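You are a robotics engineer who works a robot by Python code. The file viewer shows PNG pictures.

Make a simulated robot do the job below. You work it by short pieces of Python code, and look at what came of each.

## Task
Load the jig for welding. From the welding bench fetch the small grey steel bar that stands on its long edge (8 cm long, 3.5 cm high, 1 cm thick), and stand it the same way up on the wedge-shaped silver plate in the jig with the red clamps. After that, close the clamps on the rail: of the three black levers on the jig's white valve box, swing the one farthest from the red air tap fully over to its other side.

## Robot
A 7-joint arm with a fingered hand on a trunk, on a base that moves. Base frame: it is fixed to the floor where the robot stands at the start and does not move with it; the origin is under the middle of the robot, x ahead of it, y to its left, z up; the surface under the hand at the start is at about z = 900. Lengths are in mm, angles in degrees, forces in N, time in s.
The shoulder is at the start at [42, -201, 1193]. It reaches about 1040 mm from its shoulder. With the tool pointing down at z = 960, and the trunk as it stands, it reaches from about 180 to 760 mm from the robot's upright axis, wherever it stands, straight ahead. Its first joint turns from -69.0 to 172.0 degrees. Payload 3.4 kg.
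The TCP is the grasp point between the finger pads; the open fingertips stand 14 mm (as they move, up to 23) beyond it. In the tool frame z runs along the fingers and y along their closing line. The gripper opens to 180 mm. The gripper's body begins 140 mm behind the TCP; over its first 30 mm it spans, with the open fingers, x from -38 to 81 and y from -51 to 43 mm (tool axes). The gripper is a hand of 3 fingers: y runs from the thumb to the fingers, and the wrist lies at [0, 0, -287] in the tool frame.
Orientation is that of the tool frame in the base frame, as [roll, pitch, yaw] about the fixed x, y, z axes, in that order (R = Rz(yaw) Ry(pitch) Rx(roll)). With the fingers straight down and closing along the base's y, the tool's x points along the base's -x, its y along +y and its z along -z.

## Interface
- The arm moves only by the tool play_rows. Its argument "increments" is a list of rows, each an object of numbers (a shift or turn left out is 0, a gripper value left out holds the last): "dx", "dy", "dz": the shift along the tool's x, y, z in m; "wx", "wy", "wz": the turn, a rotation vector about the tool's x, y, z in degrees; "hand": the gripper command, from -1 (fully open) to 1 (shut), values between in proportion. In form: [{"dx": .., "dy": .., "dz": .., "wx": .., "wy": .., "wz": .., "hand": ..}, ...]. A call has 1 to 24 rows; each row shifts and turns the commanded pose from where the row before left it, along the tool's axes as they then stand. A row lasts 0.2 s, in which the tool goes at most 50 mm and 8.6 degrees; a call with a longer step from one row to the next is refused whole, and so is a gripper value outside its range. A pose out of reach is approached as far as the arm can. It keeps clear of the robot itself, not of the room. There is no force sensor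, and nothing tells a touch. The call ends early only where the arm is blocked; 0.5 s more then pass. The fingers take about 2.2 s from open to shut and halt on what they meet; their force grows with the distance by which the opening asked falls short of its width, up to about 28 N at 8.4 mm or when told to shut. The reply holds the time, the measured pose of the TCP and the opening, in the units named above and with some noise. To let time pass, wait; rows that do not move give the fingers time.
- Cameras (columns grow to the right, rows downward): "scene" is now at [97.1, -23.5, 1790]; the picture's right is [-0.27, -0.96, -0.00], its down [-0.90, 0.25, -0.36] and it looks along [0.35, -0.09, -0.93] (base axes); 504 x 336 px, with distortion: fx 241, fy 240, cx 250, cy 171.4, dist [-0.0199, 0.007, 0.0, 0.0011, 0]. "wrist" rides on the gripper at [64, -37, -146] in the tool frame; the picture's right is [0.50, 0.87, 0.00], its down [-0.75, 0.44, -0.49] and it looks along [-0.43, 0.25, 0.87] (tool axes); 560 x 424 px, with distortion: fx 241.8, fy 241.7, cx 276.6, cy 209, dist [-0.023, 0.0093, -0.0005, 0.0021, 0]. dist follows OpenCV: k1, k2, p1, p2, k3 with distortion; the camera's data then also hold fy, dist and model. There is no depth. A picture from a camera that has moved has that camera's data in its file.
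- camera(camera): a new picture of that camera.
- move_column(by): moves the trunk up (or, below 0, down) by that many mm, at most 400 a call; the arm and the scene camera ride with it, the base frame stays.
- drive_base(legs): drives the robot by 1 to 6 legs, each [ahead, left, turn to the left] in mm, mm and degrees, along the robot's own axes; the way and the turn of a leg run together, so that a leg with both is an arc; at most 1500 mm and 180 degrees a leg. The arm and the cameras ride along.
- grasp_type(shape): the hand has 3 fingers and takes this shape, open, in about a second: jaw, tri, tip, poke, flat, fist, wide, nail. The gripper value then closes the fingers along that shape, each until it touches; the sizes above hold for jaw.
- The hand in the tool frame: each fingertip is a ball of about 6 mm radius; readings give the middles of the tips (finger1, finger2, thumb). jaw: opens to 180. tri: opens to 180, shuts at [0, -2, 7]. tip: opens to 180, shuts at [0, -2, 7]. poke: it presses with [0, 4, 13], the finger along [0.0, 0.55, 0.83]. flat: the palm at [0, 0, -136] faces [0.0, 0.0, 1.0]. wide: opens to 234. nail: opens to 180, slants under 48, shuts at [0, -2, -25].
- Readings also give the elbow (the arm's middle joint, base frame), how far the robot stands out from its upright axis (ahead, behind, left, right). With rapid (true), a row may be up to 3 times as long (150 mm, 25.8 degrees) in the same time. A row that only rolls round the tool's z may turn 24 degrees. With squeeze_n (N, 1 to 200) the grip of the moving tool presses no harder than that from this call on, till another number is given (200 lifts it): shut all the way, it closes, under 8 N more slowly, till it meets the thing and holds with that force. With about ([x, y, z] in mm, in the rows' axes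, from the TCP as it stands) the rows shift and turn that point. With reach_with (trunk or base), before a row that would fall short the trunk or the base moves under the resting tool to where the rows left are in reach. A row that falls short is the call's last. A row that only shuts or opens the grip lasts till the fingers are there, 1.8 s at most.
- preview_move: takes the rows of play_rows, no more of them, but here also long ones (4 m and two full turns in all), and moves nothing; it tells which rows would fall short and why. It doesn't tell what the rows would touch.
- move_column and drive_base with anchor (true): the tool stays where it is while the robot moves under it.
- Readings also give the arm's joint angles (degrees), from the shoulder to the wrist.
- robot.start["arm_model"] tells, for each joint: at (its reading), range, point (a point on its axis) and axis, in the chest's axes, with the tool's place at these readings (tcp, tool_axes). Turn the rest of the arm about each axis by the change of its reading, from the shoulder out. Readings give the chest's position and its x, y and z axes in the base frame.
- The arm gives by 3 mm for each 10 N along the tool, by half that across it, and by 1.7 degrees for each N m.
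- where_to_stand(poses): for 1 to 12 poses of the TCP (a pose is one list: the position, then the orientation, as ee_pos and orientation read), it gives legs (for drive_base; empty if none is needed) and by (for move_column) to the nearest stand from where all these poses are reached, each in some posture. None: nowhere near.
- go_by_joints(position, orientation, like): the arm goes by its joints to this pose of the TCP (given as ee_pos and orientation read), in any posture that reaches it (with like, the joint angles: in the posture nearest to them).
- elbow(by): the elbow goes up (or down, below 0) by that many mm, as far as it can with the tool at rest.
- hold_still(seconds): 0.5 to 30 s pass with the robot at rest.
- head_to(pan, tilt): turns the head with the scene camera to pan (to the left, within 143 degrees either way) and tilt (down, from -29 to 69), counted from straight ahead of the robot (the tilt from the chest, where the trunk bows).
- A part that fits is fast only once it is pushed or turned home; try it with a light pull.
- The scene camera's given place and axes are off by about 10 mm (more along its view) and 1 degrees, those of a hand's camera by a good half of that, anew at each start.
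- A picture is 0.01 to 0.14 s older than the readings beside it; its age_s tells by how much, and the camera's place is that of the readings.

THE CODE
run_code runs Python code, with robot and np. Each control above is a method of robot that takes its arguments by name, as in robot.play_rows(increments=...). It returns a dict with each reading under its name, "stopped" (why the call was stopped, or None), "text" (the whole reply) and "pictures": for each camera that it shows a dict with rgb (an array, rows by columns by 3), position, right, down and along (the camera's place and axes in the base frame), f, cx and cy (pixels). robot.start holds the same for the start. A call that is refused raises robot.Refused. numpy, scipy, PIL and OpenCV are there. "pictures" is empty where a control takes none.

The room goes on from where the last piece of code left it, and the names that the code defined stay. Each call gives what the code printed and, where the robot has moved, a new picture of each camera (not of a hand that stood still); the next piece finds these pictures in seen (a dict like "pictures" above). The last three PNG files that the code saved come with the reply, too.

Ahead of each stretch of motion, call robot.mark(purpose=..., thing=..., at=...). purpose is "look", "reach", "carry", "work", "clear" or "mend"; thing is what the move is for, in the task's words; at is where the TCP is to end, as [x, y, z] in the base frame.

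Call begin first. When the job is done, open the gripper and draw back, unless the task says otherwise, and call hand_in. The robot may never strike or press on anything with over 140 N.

Request:
begin()

```text
The code runs in /workdir/runs/start0.
clock: 0.0
ee_pos: [410.4, -171.8, 1187.8]
orientation: [179.9, 0.0, 180.0]
finger_gap: 179.8
shape: jaw
fingertips: [[82.9, 47.4, 6.7], [-83.1, 47.7, 6.8], [-0.3, -95.8, 7.2]]
joint angles: [-7.0, 147.1, 27.4, 107.1, -35.0, 80.1, 122.6]
elbow: [135.0, -399.3, 1511.6]
trunk travel left (down, up): [-300.0, 242.0]
robot x, y, heading: [2.7, 1.6, 0.0]
stands out: [502.0, 257.0, 239.0, 488.0]
chest position: [24.9, -5.4, 1194.2]
chest axes: [[0.9972, 0.0003, -0.0743], [0.0, 1.0, 0.004], [0.0743, -0.004, 0.9972]]
head pan, tilt: [-15.4, 68.8]
at 0 s; pictures: scene, wrist
```

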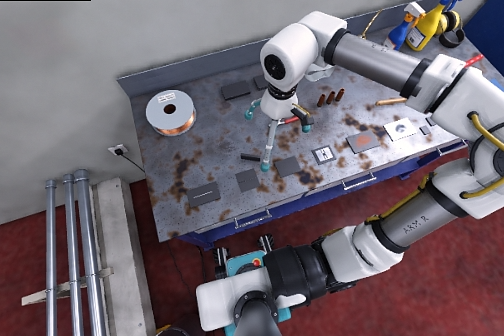

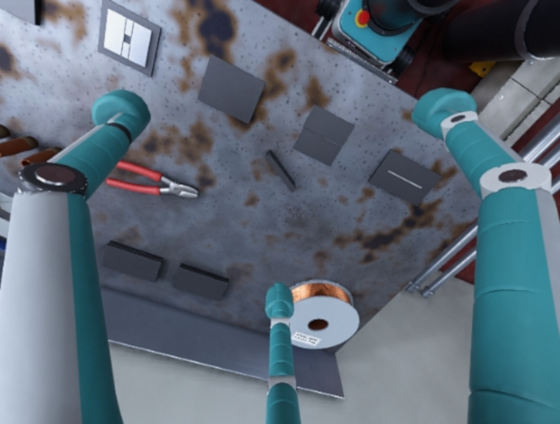

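```python
import json
from PIL import Image
print(robot.start.keys())
for k,v in robot.start.items():
    if k not in('pictures',): print(k, v)
for c,p in robot.start['pictures'].items():
    print(c,{k:v for k,v in p.items() if k!='rgb'})
def save(p,name,s=3,box=None):
    im=Image.fromarray(p['rgb'])
    if box: im=im.crop(box)
    im=im.resize((int(im.width*s),int(im.height*s)),Image.LANCZOS); im.save(name)
P0=robot.start['pictures']
save(P0['scene'],'a.png'); save(P0['wrist'],'b.png')
```

```text
dict_keys(['stopped', 'text', 'clock', 'ee_pos', 'orientation', 'finger_gap', 'shape', 'fingertips', 'joint angles', 'elbow', 'trunk travel left (down, up)', 'robot x, y, heading', 'stands out', 'chest position', 'chest axes', 'head pan, tilt', 'pictures', 'arm_model'])
stopped None
text clock: 0.0
ee_pos: [410.4, -171.8, 1187.8]
orientation: [179.9, 0.0, 180.0]
finger_gap: 179.8
shape: jaw
fingertips: [[82.9, 47.4, 6.7], [-83.1, 47.7, 6.8], [-0.3, -95.8, 7.2]]
joint angles: [-7.0, 147.1, 27.4, 107.1, -35.0, 80.1, 122.6]
elbow: [135.0, -399.3, 1511.6]
trunk travel left (down, up): [-300.0, 242.0]
robot x, y, heading: [2.7, 1.6, 0.0]
stands out: [502.0, 257.0, 239.0, 488.0]
chest position: [24.9, -5.4, 1194.2]
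chest axes: [[0.9972, 0.0003, -0.0743], [0.0, 1.0, 0.004], [0.0743, -0.004, 0.9972]]
head pan, tilt: [-15.4, 68.8]
clock 0.0
ee_pos [410.4, -171.8, 1187.8]
orientation [179.9, 0.0, 180.0]
finger_gap 179.8
shape jaw
fingertips [[82.9, 47.4, 6.7], [-83.1, 47.7, 6.8], [-0.3, -95.8, 7.2]]
joint angles [-7.0, 147.1, 27.4, 107.1, -35.0, 80.1, 122.6]
elbow [135.0, -399.3, 1511.6]
trunk travel left (down, up) [-300.0, 242.0]
robot x, y, heading [2.7, 1.6, 0.0]
stands out [502.0, 257.0, 239.0, 488.0]
chest position [24.9, -5.4, 1194.2]
chest axes [[0.9972, 0.0003, -0.0743], [0.0, 1.0, 0.004], [0.0743, -0.004, 0.9972]]
head pan, tilt [-15.4, 68.8]
arm_model {'at': [-6.99, 147.1, 27.4, 107.12, -34.97, 80.07, 122.59], 'range': [[-66.0, 170.0], [-23.0, 147.0], [-147.0, 147.0], [2.0, 144.0], [-164.0, 164.0], [-115.0, 115.0], [-172.0, 172.0]], 'point': [[17.2, -121.3, 0.9], [17.2, -196.2, 1.2], [28.8, -258.5, 97.7], [85.0, -391.5, 327.3], [192.4, -344.4, 341.6], [360.1, -160.8, 311.5], [364.3, -161.1, 256.7]], 'axis': [[-0.0003, -1.0, 0.004], [-0.9928, 0.0008, 0.1195], [0.1002, -0.5398, 0.8358], [-0.399, 0.7477, 0.5308], [0.8416, 0.5284, -0.1118], [-0.5356, 0.8432, -0.0466], [0.0765, -0.0066, -0.997]], 'slides': [False, False, False, False, False, False, False], 'tcp': [382.1, -162.7, 25.2], 'tool_axes': [[-0.9971, 0.0012, -0.0765], [0.0017, 1.0, -0.0064], [0.0765, -0.0066, -0.997]]}
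scene {'position': array([  97.1,  -23.5, 1790. ]), 'right': array([-0.2661, -0.9639, -0.0032]), 'down': array([-0.8992,  0.2495, -0.3593]), 'along': array([ 0.3472, -0.0927, -0.9332]), 'f': 241.0, 'cx': 250.0, 'cy': 171.4, 'fy': 240.0, 'dist': array([-0.0199,  0.007 ,  0.    ,  0.0011,  0.    ]), 'model': 'radial', 'age_s': 0.047}
wrist {'position': array([ 347. , -208.5, 1334.4]), 'right': array([-0.4993,  0.8664,  0.0025]), 'down': array([0.7545, 0.4334, 0.4929]), 'along': array([ 0.426 ,  0.248 , -0.8701]), 'f': 241.8, 'cx': 276.6, 'cy': 209.0, 'fy': 241.7, 'dist': array([-0.023 ,  0.0093, -0.0005,  0.0021,  0.    ]), 'model': 'radial', 'age_s': 0.034}
at 0 s; pictures: a.png, b.png
```

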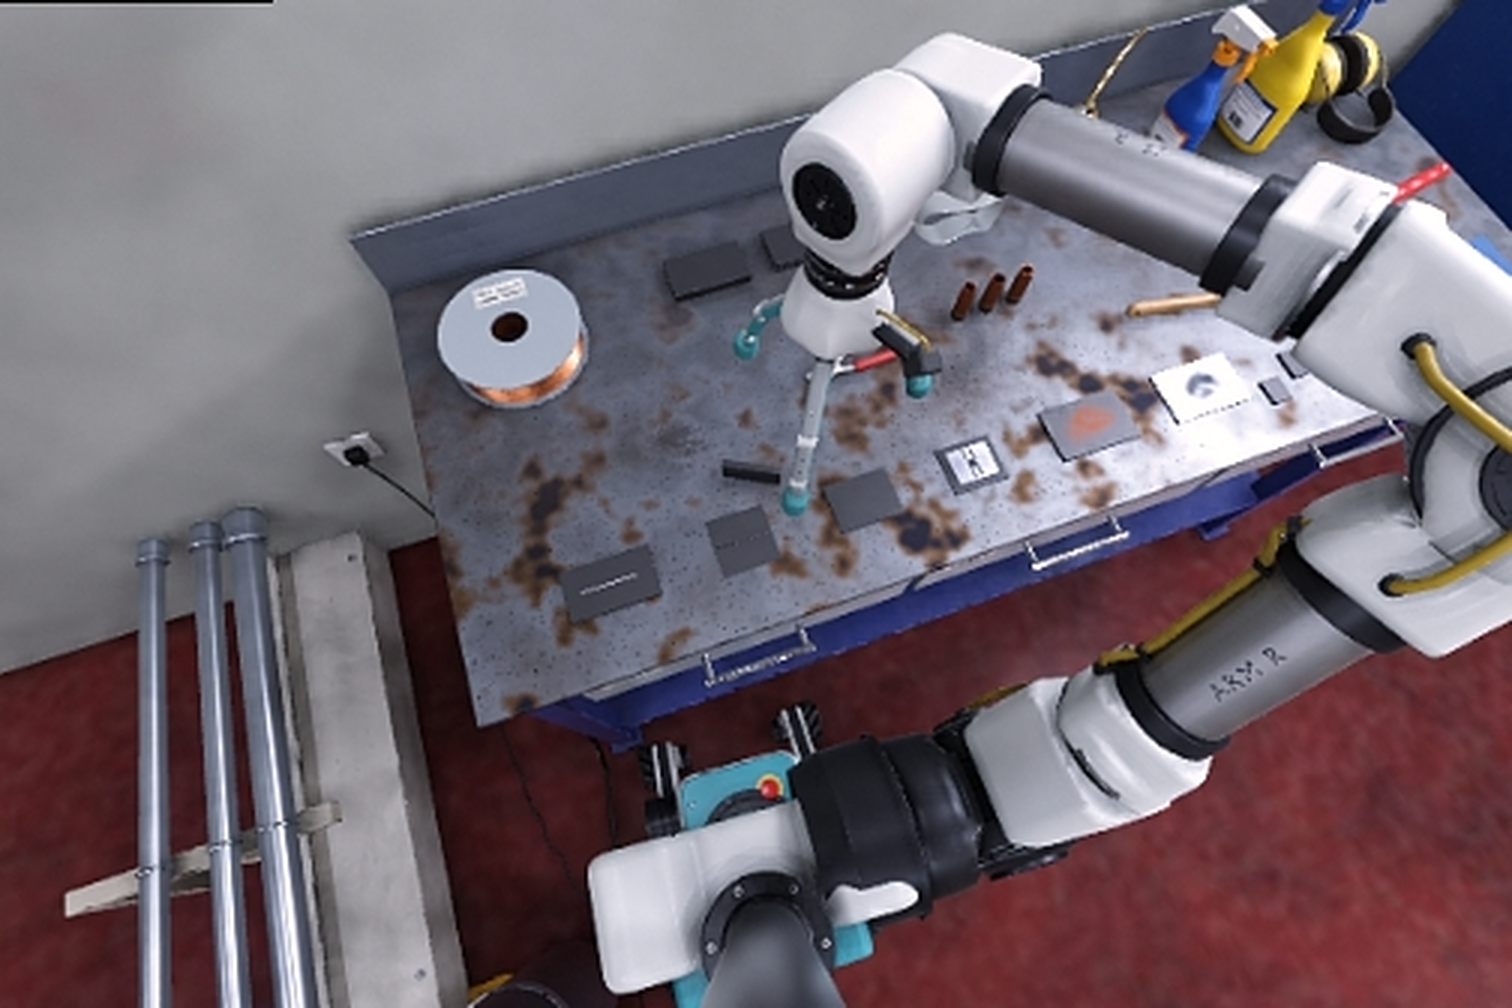

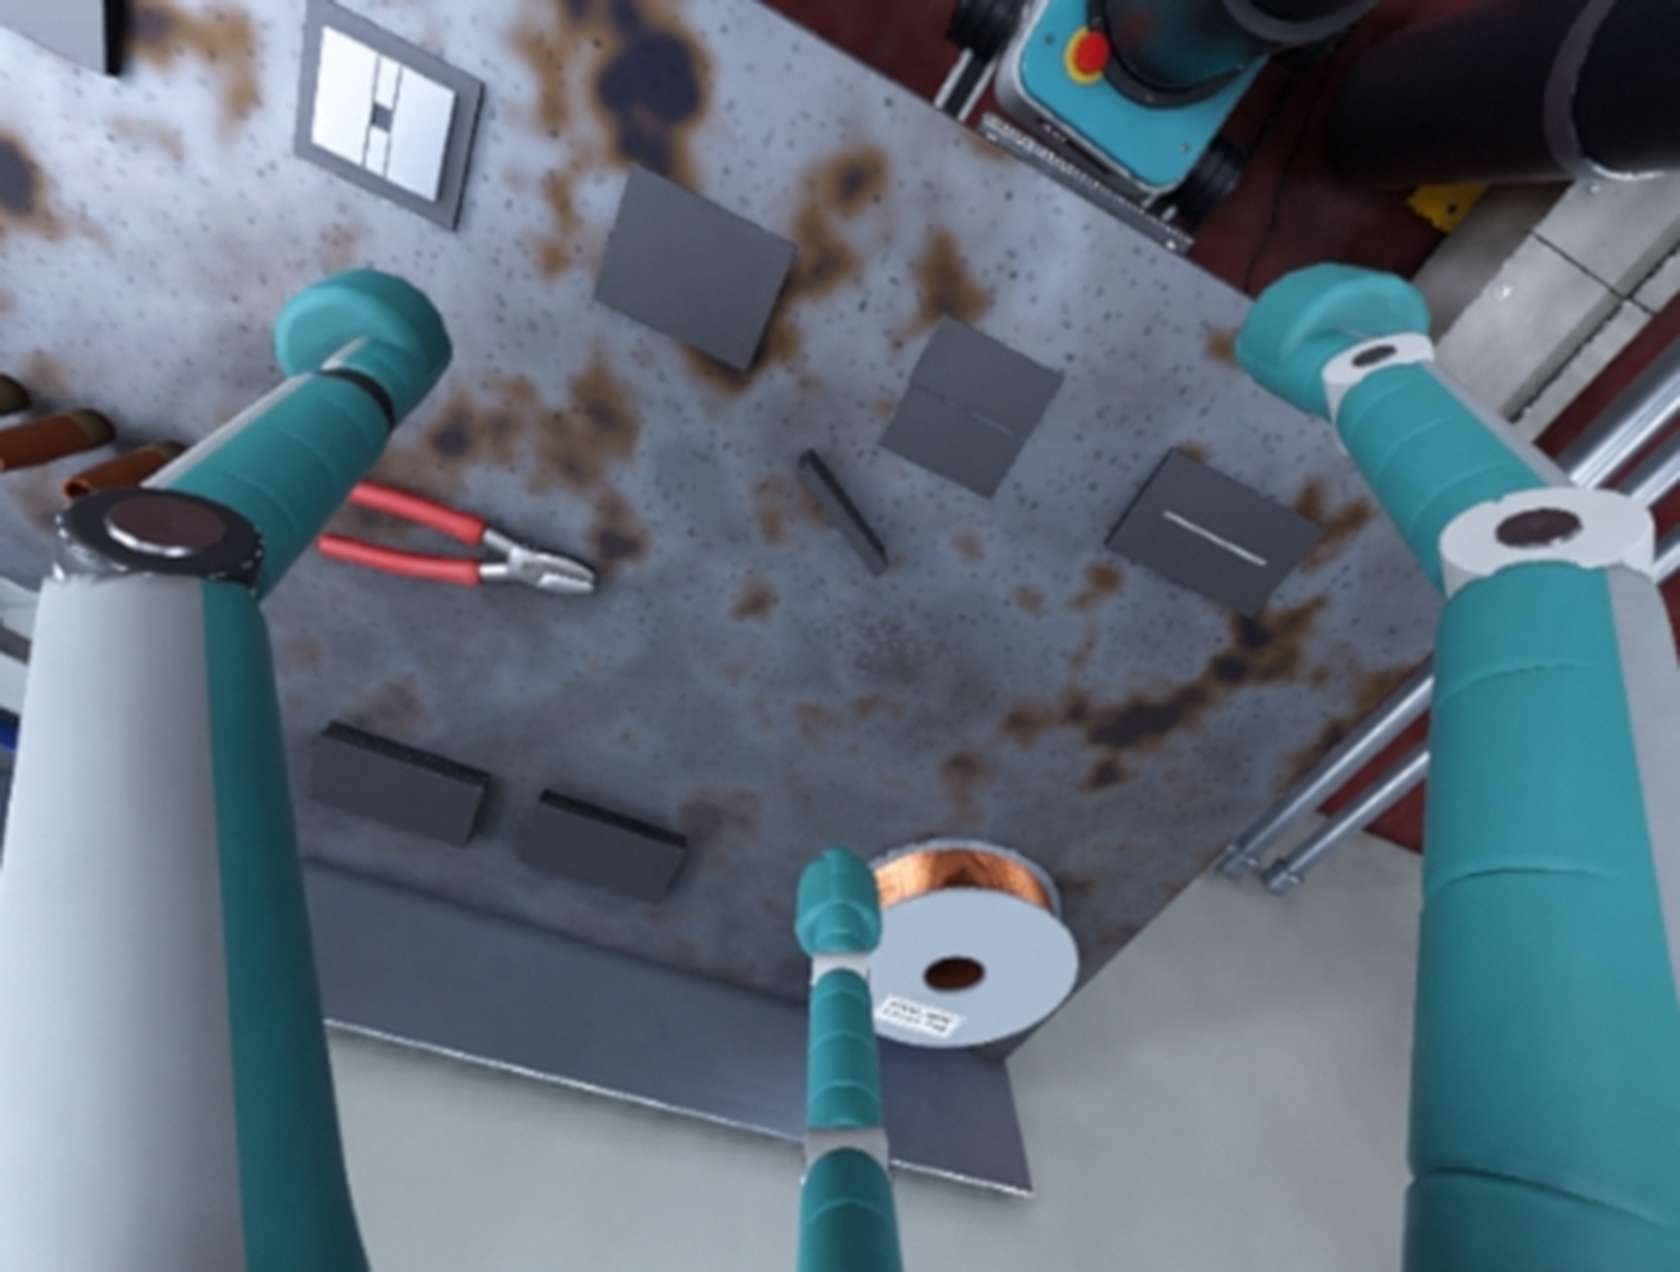

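```python
import cv2
from scipy.spatial.transform import Rotation as Rot
def K(p): return np.array([[p['f'],0,p['cx']],[0,p['fy'],p['cy']],[0,0,1.]])
def ray(p,u,v):
    x=cv2.undistortPoints(np.array([[[u,v]]],float),K(p),np.array(p['dist'],float))[0,0]
    d=x[0]*np.array(p['right'])+x[1]*np.array(p['down'])+np.array(p['along'])
    return np.array(p['position'],float), d/np.linalg.norm(d)
def onz(p,u,v,z):
    o,d=ray(p,u,v); return o+d*(z-o[2])/d[2]
def proj(p,X):
    X=np.atleast_2d(np.array(X,float))-p['position']
    C=np.stack([X@p['right'],X@p['down'],X@p['along']],1)
    return cv2.projectPoints(C,np.zeros(3),np.zeros(3),K(p),np.array(p['dist'],float))[0][:,0]
def tri(obs):
    A=np.zeros((3,3));b=np.zeros(3);rs=[]
    for p,u,v in obs:
        o,d=ray(p,u,v);M=np.eye(3)-np.outer(d,d);A+=M;b+=M@o;rs.append((o,M))
    X=np.linalg.solve(A,b)
    return X,[round(float(np.linalg.norm(M@(X-o))),1) for o,M in rs]
def crop(p,name,box,s=8,grid=10,pts=None,gamma=1.0):
    from PIL import ImageDraw
    a=p['rgb']
    if gamma!=1: a=(255*(a/255.)**gamma).astype(np.uint8)
    im=Image.fromarray(a).crop(box); im=im.resize((im.width*s,im.height*s),Image.BICUBIC)
    d=ImageDraw.Draw(im)
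    if grid:
        for u in range((box[0]//grid+1)*grid,box[2],grid):
            x=(u-box[0]+.5)*s; d.line([x,0,x,8],fill='yellow'); d.text((x+2,8),str(u),fill='yellow')
        for v in range((box[1]//grid+1)*grid,box[3],grid):
            y=(v-box[1]+.5)*s; d.line([0,y,8,y],fill='yellow'); d.text((10,y-4),str(v),fill='yellow')
    if pts is not None:
        for u,v in pts:
            x=(u-box[0]+.5)*s;y=(v-box[1]+.5)*s; d.ellipse([x-3,y-3,x+3,y+3],outline='lime')
    im.save(name)
crop(P0['scene'],'a.png',(220,135,290,185),s=14,gamma=.7)
crop(P0['wrist'],'b.png',(245,135,320,205),s=12,gamma=.7)
```

```text
at 0 s; pictures: a.png, b.png
```

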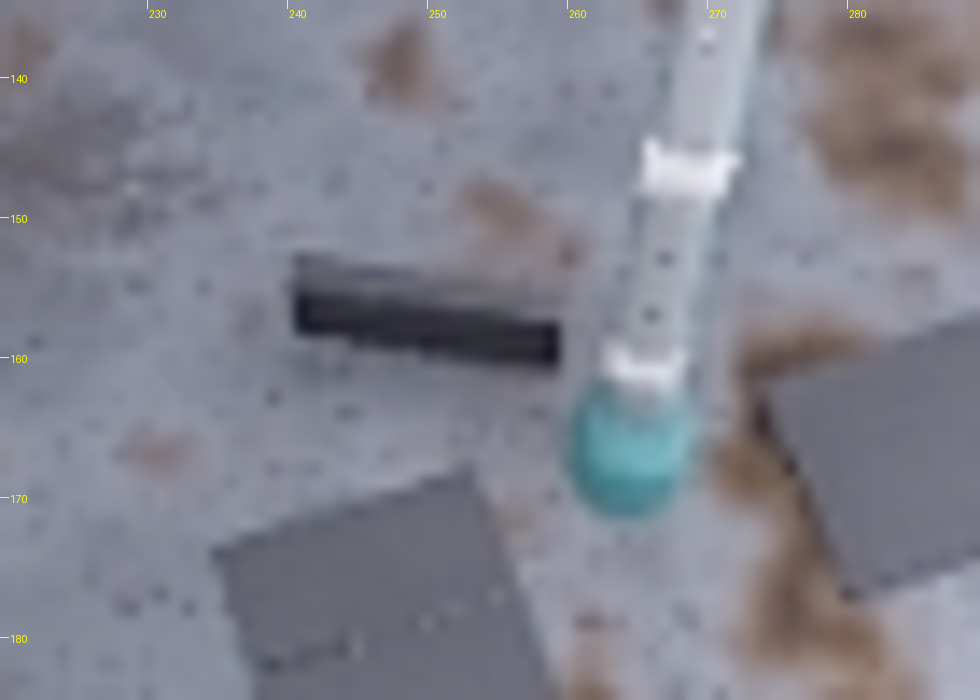

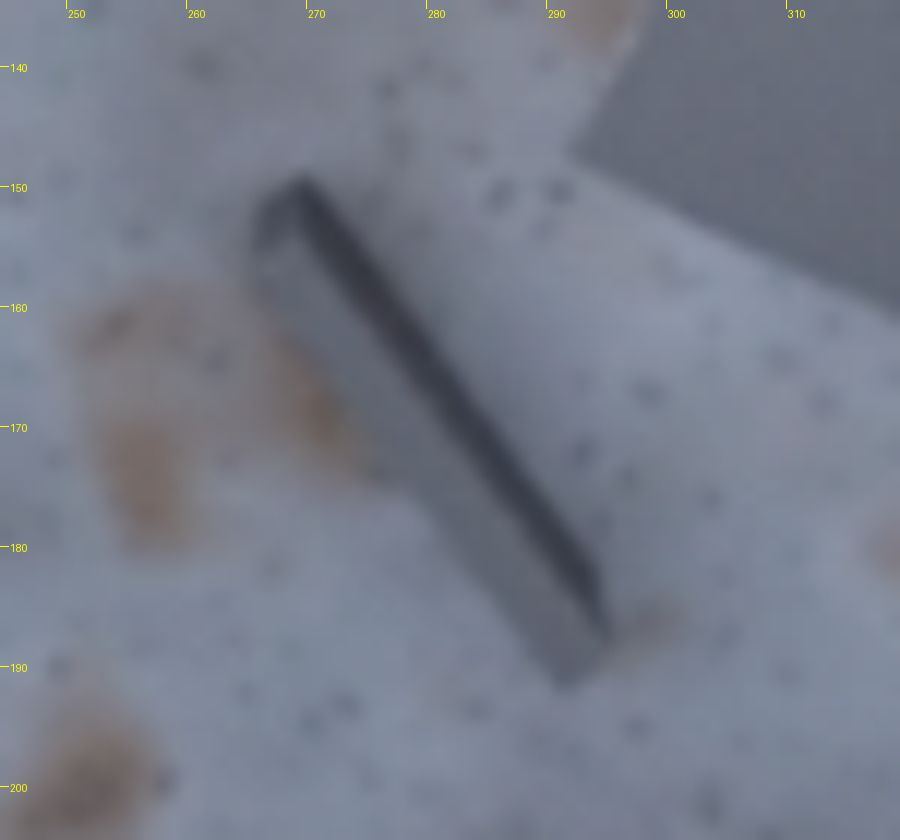

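```python
S,W=P0['scene'],P0['wrist']
print('top near left',tri([(S,240.5,155.3),(W,295.3,188)]))
print('top far left',tri([(S,240.5,152.8),(W,291.3,191.8)]))
print('bot near right',tri([(S,259.3,160.7),(W,270,149)]))
print('bot near left',tri([(S,240.7,158.2),(W,294.3,182)]))
print('plate corner',tri([(S,253,167.7),(W,291.5,147.2)]))
print('plate corner2',tri([(S,234.5,173.8),(W,992/3-.33,497/3-.33)]))
print('plate corner3',tri([(S,273.5,163),(W,748/3-.33,372/3-.33)]))
for z in (900,935):
  print(z,[onz(W,*q,z).round(1) for q in [(295.3,188),(291.3,191.8),(270,149),(294.3,182),(265.5,157.5),(269,154)]])
robot.mark(purpose="look",thing="jig with the red clamps",at=[410,-172,1188])
r=robot.head_to(pan=-90,tilt=30)
H1=r['pictures']['scene']; save(H1,'a.png')
print(r['text'])
```

```text
top near left (array([484.89190404, -90.02527857, 945.26584156]), [0.7, 0.7])
top far left (array([494.37712839, -92.62269344, 946.67153884]), [0.8, 0.8])
bot near right (array([ 454.75289901, -158.56727206,  916.07146565]), [1.6, 1.6])
bot near left (array([485.13211011, -89.77206126, 917.65054696]), [0.6, 0.6])
plate corner (array([ 434.09991217, -126.93819522,  912.24590277]), [1.6, 1.6])
plate corner2 (array([426.10993565, -50.41505559, 918.37248548]), [1.7, 1.7])
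plate corner3 (array([ 435.13166734, -210.60337779,  907.76658859]), [0.2, 0.2])
900 [array([500.2, -76.5, 900. ]), array([511.1, -79. , 900. ]), array([ 457.4, -157.5,  900. ]), array([490.3, -85. , 900. ]), array([ 475.3, -157. ,  900. ]), array([ 466.3, -154.6,  900. ])]
935 [array([487.8, -87.1, 935. ]), array([497.9, -89.4, 935. ]), array([ 448.5, -161.6,  935. ]), array([478.8, -94.9, 935. ]), array([ 465. , -161.1,  935. ]), array([ 456.7, -158.9,  935. ])]
Traceback (most recent call last):
  File "code3", line 14, in <module>
    H1=r['pictures']['scene']; save(H1,'a.png')
       ~~~~~~~~~~~~~^^^^^^^^^
KeyError: 'scene'
at 2 s; pictures: scene, wrist
```

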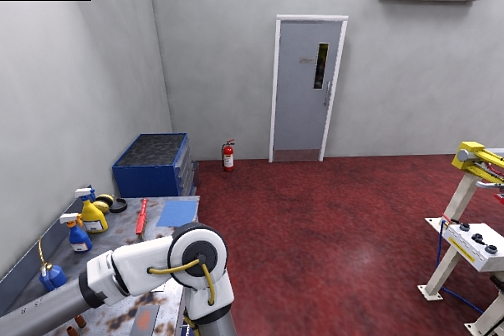

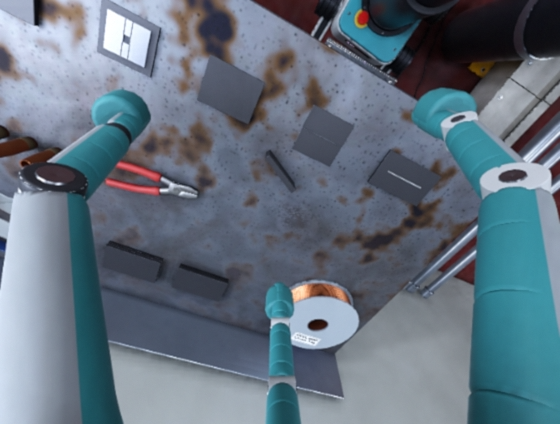

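```python
H1=seen['scene']
r=robot.head_to(pan=-143,tilt=35)
print(r['text'])
H2=robot.camera(camera='scene')['pictures']['scene']; save(H2,'a.png')
print({k:v for k,v in H2.items() if k!='rgb'})
```

```text
clock: 3.5
ee_pos: [410.1, -171.9, 1187.6]
orientation: [179.9, -0.1, 180.0]
finger_gap: 179.8
shape: jaw
fingertips: [[82.9, 47.4, 6.7], [-83.1, 47.7, 6.8], [-0.3, -95.8, 7.2]]
joint angles: [-7.0, 147.0, 27.4, 107.2, -34.9, 80.1, 122.6]
elbow: [135.0, -399.3, 1511.6]
trunk travel left (down, up): [-300.0, 242.0]
robot x, y, heading: [2.7, 1.6, 0.0]
stands out: [502.0, 257.0, 239.0, 488.0]
chest position: [24.9, -5.3, 1194.2]
chest axes: [[0.9972, 0.0003, -0.0743], [0.0, 1.0, 0.004], [0.0743, -0.004, 0.9972]]
head pan, tilt: [-142.9, 35.1]
{'position': array([ -42. ,  -67.9, 1839.1]), 'right': array([-0.6032,  0.7975,  0.0045]), 'down': array([ 0.4565,  0.35  , -0.818 ]), 'along': array([-0.654 , -0.4914, -0.5752]), 'f': 241.0, 'cx': 250.0, 'cy': 171.4, 'fy': 240.0, 'dist': array([-0.0199,  0.007 ,  0.    ,  0.0011,  0.    ]), 'model': 'radial', 'age_s': 0.025}
at 3 s; pictures: scene, wrist, a.png
```

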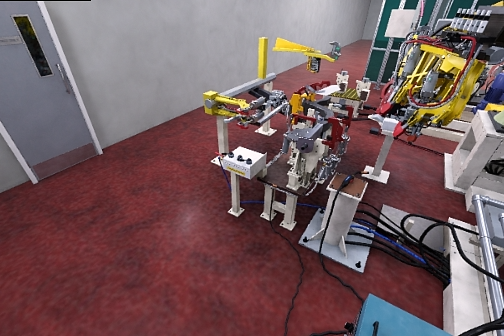

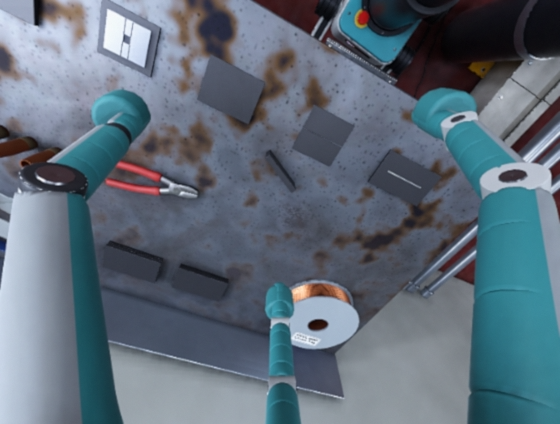

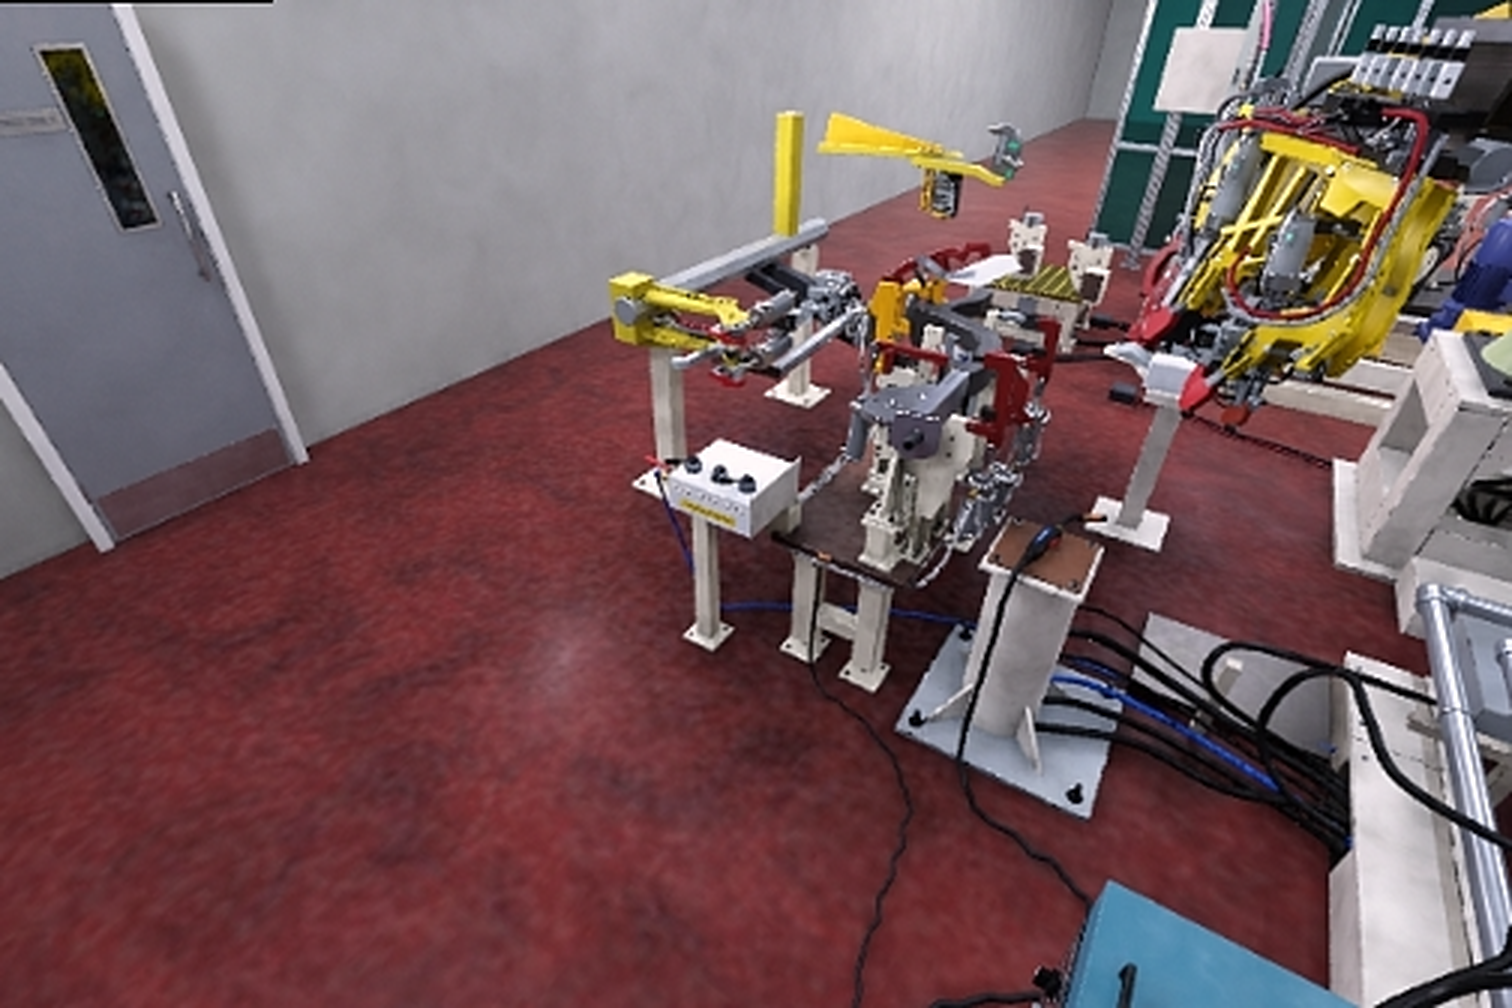

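```python
imgs=[robot.camera(camera='scene')['pictures']['scene'] for i in range(6)]
H2=dict(imgs[0]); H2['rgb']=np.mean([i['rgb'] for i in imgs],0).astype(np.uint8)
crop(H2,'a.png',(195,70,385,240),s=7,gamma=.8)
crop(H1,'b.png',(404,130,504,330),s=6,gamma=.8)
for n,q in dict(valvefoot=(708,636),leg1=(803,648),leg2=(865,675),ped=(895,728),ped2=(1090,817),post=(660,485),post2=(798,395),blue=(1108,882),cab1=(905,800),cab2=(860,1000),cab3=(815,680)).items():
    print(n,onz(H2,q[0]/3,q[1]/3,0).round())
print(onz(H1,430,293,0), tri([(H1,430,293),(H2,236,212)]))
```

```text
valvefoot [-1437. -1301.     0.]
leg1 [-1594.  -998.     0.]
leg2 [-1615.  -763.     0.]
ped [-1480.  -579.     0.]
ped2 [-1.535e+03 -1.000e+00  0.000e+00]
post [-2067. -2118.     0.]
post2 [-3263. -2146.     0.]
blue [-1374.    91.     0.]
cab1 [-1272.  -437.     0.]
cab2 [-751. -282.    0.]
cab3 [-1495.  -885.     0.]
[-1438.99997083 -1300.87908086     0.        ] (array([-1419.34135972, -1284.9165713 ,    24.08236209]), [0.4, 0.4])
at 3 s; pictures: a.png, b.png
```

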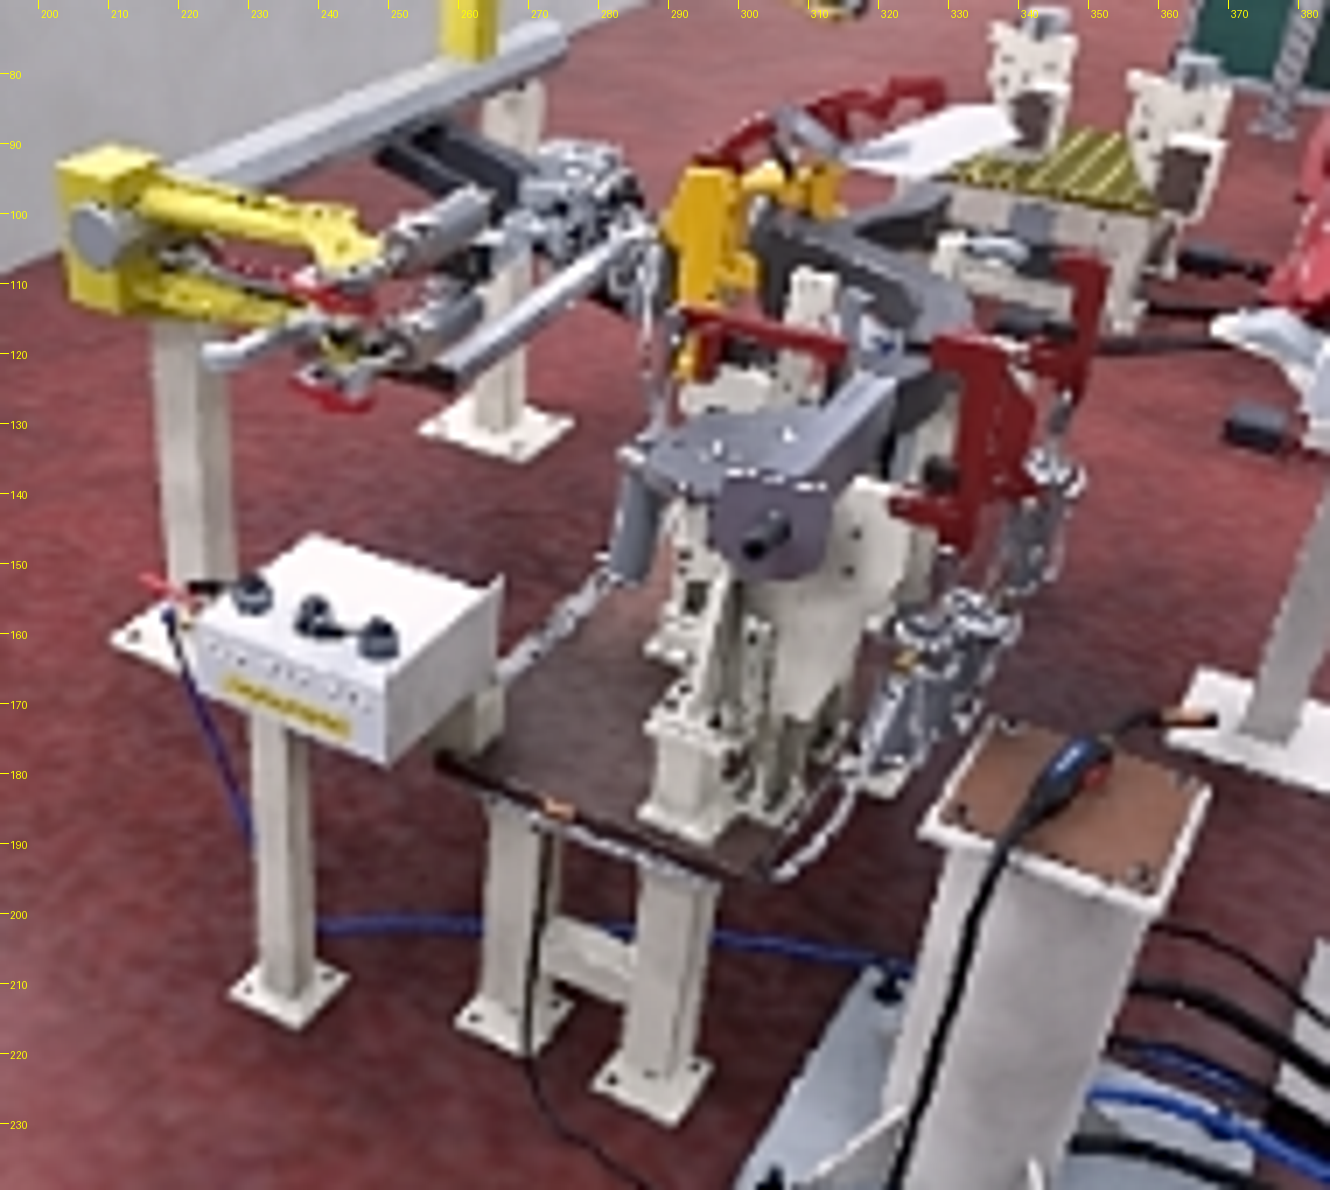

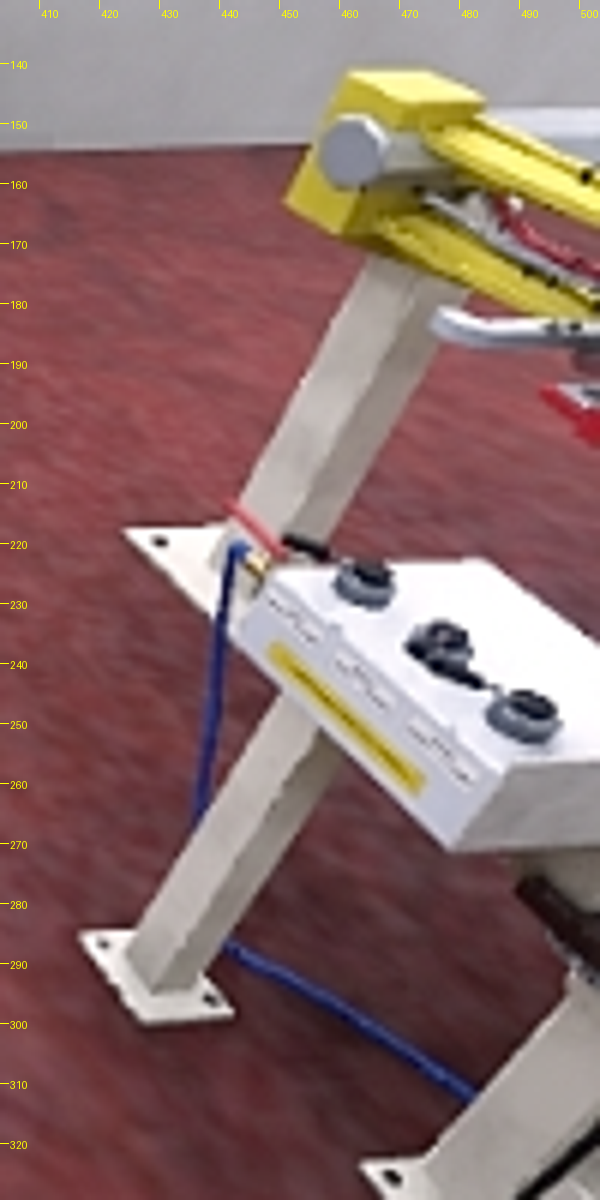

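```python
from scipy.spatial.transform import Slerp
state={'r':r}
def Rm(o): return Rot.from_euler('xyz',o,degrees=True)
def eul(R): return R.as_euler('xyz',degrees=True).round(2).tolist()
def Rdown(ydeg):
    a=np.radians(ydeg); y=np.array([np.cos(a),np.sin(a),0]); z=np.array([0,0,-1.]); return Rot.from_matrix(np.stack([np.cross(y,z),y,z],1))
def hv(gap): return float(np.clip(1-gap/90,-1,1))
def now():
    r=robot.camera(camera='wrist')
    if 'ee_pos' not in r: r=state['r']
    return np.array(r['ee_pos'],float),Rm(r['orientation'])
def poses2rows(p0,R0,poses,hands=None):
    rows=[];p,R=np.array(p0,float),R0
    for i,(q,Q) in enumerate(poses):
        d=R.inv().apply(np.array(q)-p)/1000; w=(R.inv()*Q).as_rotvec(degrees=True)
        row=dict(dx=d[0],dy=d[1],dz=d[2],wx=w[0],wy=w[1],wz=w[2]); row={k:round(float(v),6) for k,v in row.items()}
        if hands is not None and hands[i] is not None: row['hand']=float(hands[i])
        rows.append(row); p,R=np.array(q,float),Q
    return rows
def plan(p0,R0,way,vmax=40,wmax=7.5,blend=True):
    # way: list of (pos,Rot); smooth start/stop, rounded corners
    P=[np.array(p0,float)]+[np.array(w[0],float) for w in way]; Rs=[R0]+[w[1] for w in way]
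    L=[max(np.linalg.norm(P[i+1]-P[i])/vmax,np.degrees((Rs[i].inv()*Rs[i+1]).magnitude())/wmax,1e-3) for i in range(len(way))]
    T=np.r_[0,np.cumsum(L)]; sl=Slerp(T,Rot.concatenate(Rs)); P=np.array(P)
    n=int(np.ceil(T[-1]+1.2))
    w=np.ones(n)
    if n>=3: w[0]=.45; w[-1]=.35
    if n>=6: w[1]=.9; w[-2]=.75; 
    while (w/w.sum()*T[-1]).max()>1.05:
        n+=1; w=np.insert(w,len(w)//2,1.)
    s=np.cumsum(w)/w.sum()*T[-1]; s[-1]=T[-1]
    f=lambda t:np.array([np.interp(t,T,P[:,k]) for k in range(3)])
    out=[]
    for t in s:
        h=min(.7,t,T[-1]-t) if blend else 0
        out.append((np.mean([f(x) for x in np.linspace(t-h,t+h,5)],0),sl(min(t,T[-1]))))
    return out
def brief(r):
    print({k:r.get(k) for k in('stopped','clock','ee_pos','orientation','finger_gap','fingertips','joint angles','elbow','robot x, y, heading','stands out','trunk travel left (down, up)')})
def go(way,hand=None,vmax=40,wmax=7.5,preview=False,start=None,**kw):
    p0,R0=start if start is not None else now()
    ps=plan(p0,R0,way,vmax,wmax)
    rows=poses2rows(p0,R0,ps,[hand]*len(ps))
    if preview:
        r=robot.preview_move(increments=rows[:24]); print(len(rows),r['text']); return r
    for i in range(0,len(rows),24):
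        r=robot.play_rows(increments=rows[i:i+24],**kw); state['r']=r
        if r['stopped']: print(r['text']); break
    brief(r); return r
def shot(cam,n=4):
    im=[robot.camera(camera=cam)['pictures'][cam] for i in range(n)]
    p=dict(im[-1]); p['rgb']=np.mean([i['rgb'] for i in im],0).round().astype(np.uint8)
    for k in('position','right','down','along'): p[k]=np.mean([i[k] for i in im],0)
    return p
print(robot.camera(camera='wrist').keys())
Rg=Rdown(156)
go([([477,-124,1030],Rg)],hand=hv(60),preview=True)
print(robot.preview_move(increments=poses2rows(*now(),[([477,-124,1030],Rg),([477,-124,935],Rg)]))['text'])
```

```text
dict_keys(['stopped', 'text', 'taken', 'pictures'])
11 every row is in reach
fingertips at the last pose, as now bent (base frame): [[398.0, -180.0, 1024.0], [466.0, -28.0, 1024.0], [564.0, -163.0, 1024.0]]
every row is in reach
fingertips at the last pose, as now bent (base frame): [[399.0, -180.0, 929.0], [466.0, -28.0, 929.0], [564.0, -163.0, 929.0]]
at 3 s; pictures: scene, wrist
```

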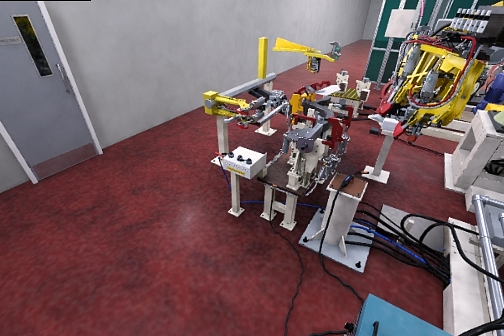

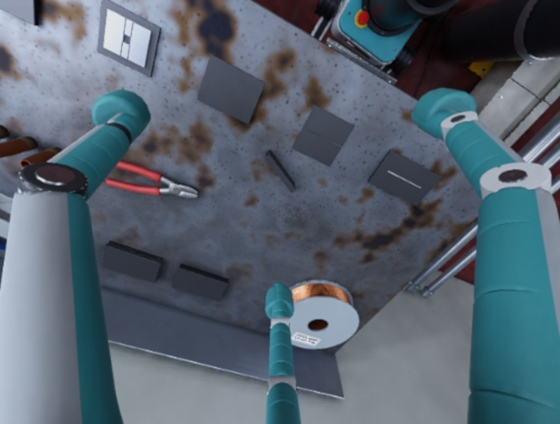

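```python
def now():
    r=state['r']; return np.array(r['ee_pos'],float),Rm(r['orientation'])
W0=shot('wrist')
robot.mark(purpose="look",thing="steel bar",at=[410,-172,1188])
state['r']=robot.head_to(pan=-10,tilt=60)
robot.mark(purpose="reach",thing="steel bar",at=[477,-124,1000])
r=go([([477,-124,1000],Rg)],hand=hv(60))
W1=shot('wrist'); S1=shot('scene'); save(W1,'a.png',2.5); save(S1,'b.png')
```

```text
{'stopped': None, 'clock': 9.5, 'ee_pos': [475.5, -122.1, 1001.6], 'orientation': [-179.6, -0.1, -114.2], 'finger_gap': 59.4, 'fingertips': [[32.0, 17.8, 8.5], [-31.5, 18.0, 8.4], [0.4, -36.2, 7.1]], 'joint angles': [-43.2, 143.6, 48.8, 106.7, -60.9, 70.8, 77.1], 'elbow': [294.5, -410.2, 1393.8], 'robot x, y, heading': [2.7, 1.6, 0.0], 'stands out': [582.0, 257.0, 239.0, 500.0], 'trunk travel left (down, up)': [-300.0, 242.0]}
at 9 s; pictures: scene, wrist, a.png, b.png
```

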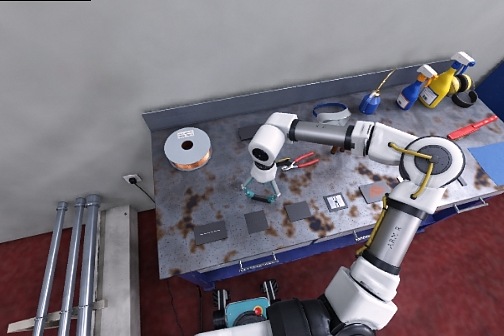

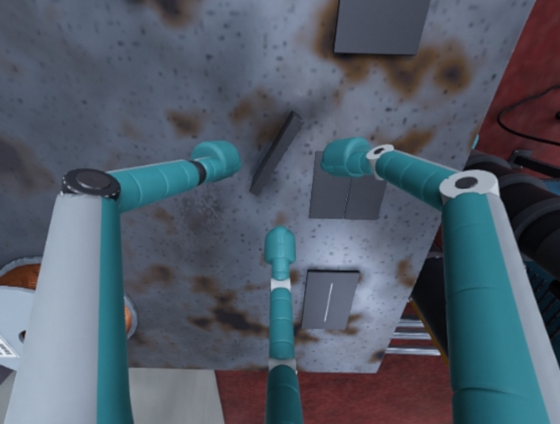

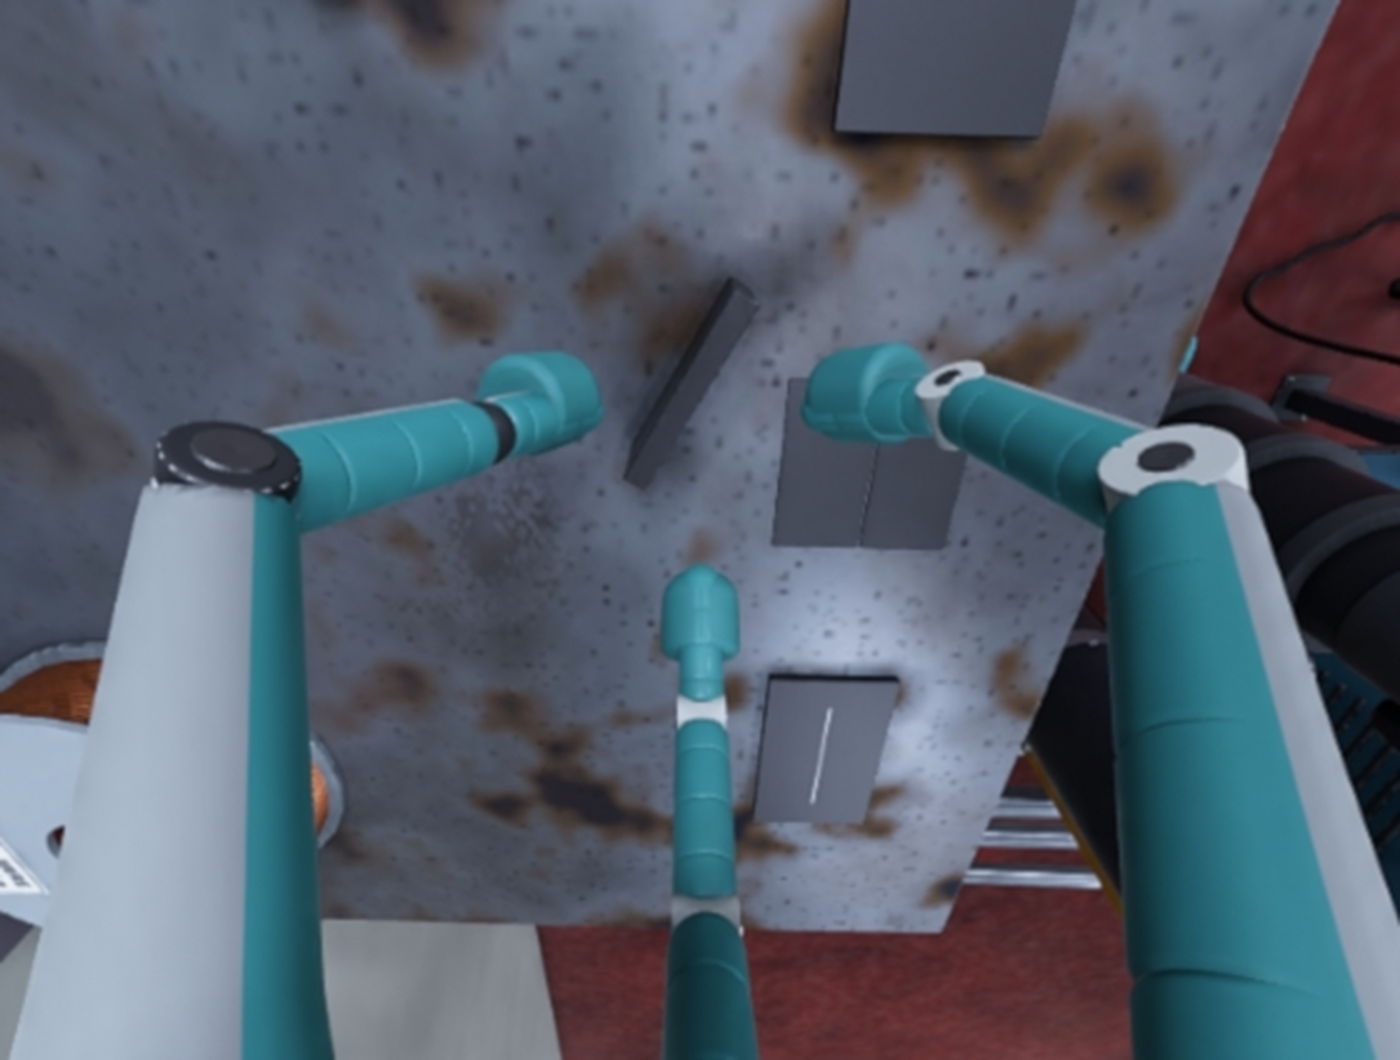

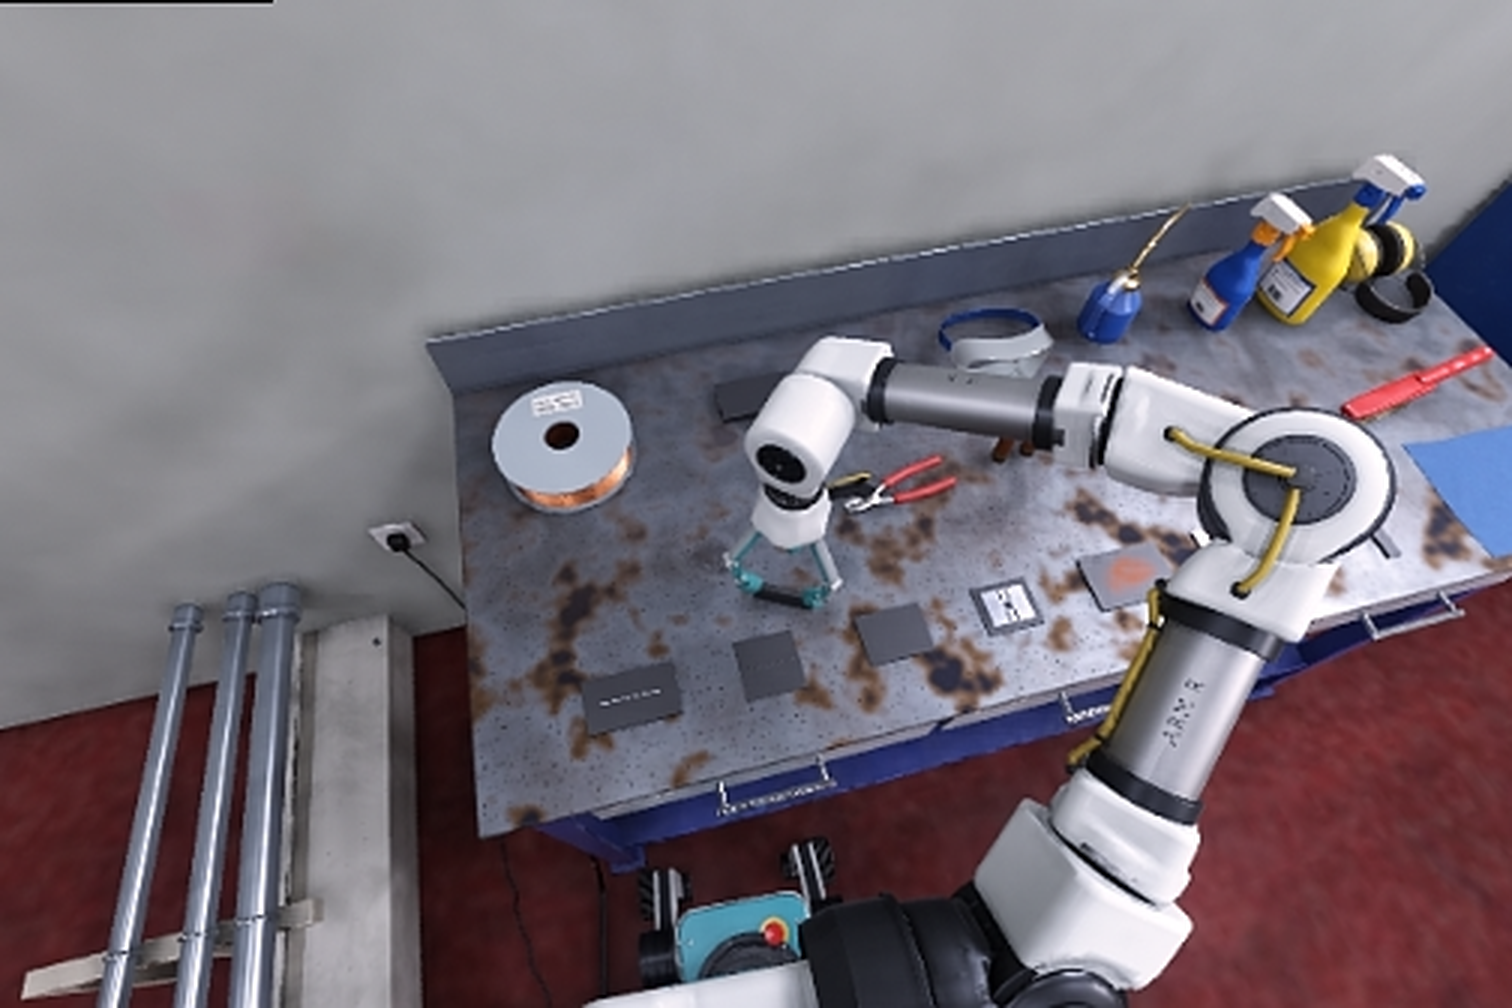

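```python
crop(W1,'a.png',(235,100,325,205),s=11,gamma=.7)
crop(W0,'b.png',(245,135,320,205),s=12,gamma=.7)
f0=lambda x,y:(x/3-.33,y/3-.33); f1=lambda x,y:(x/2.5-.3,y/2.5-.3)
pairs={'seamplate c1':((878,441),(790,379)),'seamplate c2':((992,497),(772,545)),'seam c3':((1064,373),(946,548)),'sq c':((748,372),(835,131)),'sq c2':((795,243),(1040,137)),'weld a':((1165,513),(829,708)),'weld b':((1265,562),(813,801))}
for n,(a,b) in pairs.items():
    X,e=tri([(W0,*f0(*a)),(W1,*f1(*b))]); print(n,X.round(1),e)
```

```text
seamplate c1 [ 434.5 -124.3  890.4] [1.7, 1.7]
seamplate c2 [428.6 -41.6 890.7] [1.1, 1.1]
seam c3 [345.7 -52.8 897.8] [1.2, 1.2]
sq c [ 436.3 -213.   903. ] [2.9, 2.9]
sq c2 [ 365.2 -220.1  900.7] [1.6, 1.6]
weld a [380.5  56.1 900.4] [1.0, 1.0]
weld b [373.2 137.2 900.7] [0.7, 0.7]
at 9 s; pictures: a.png, b.png
```

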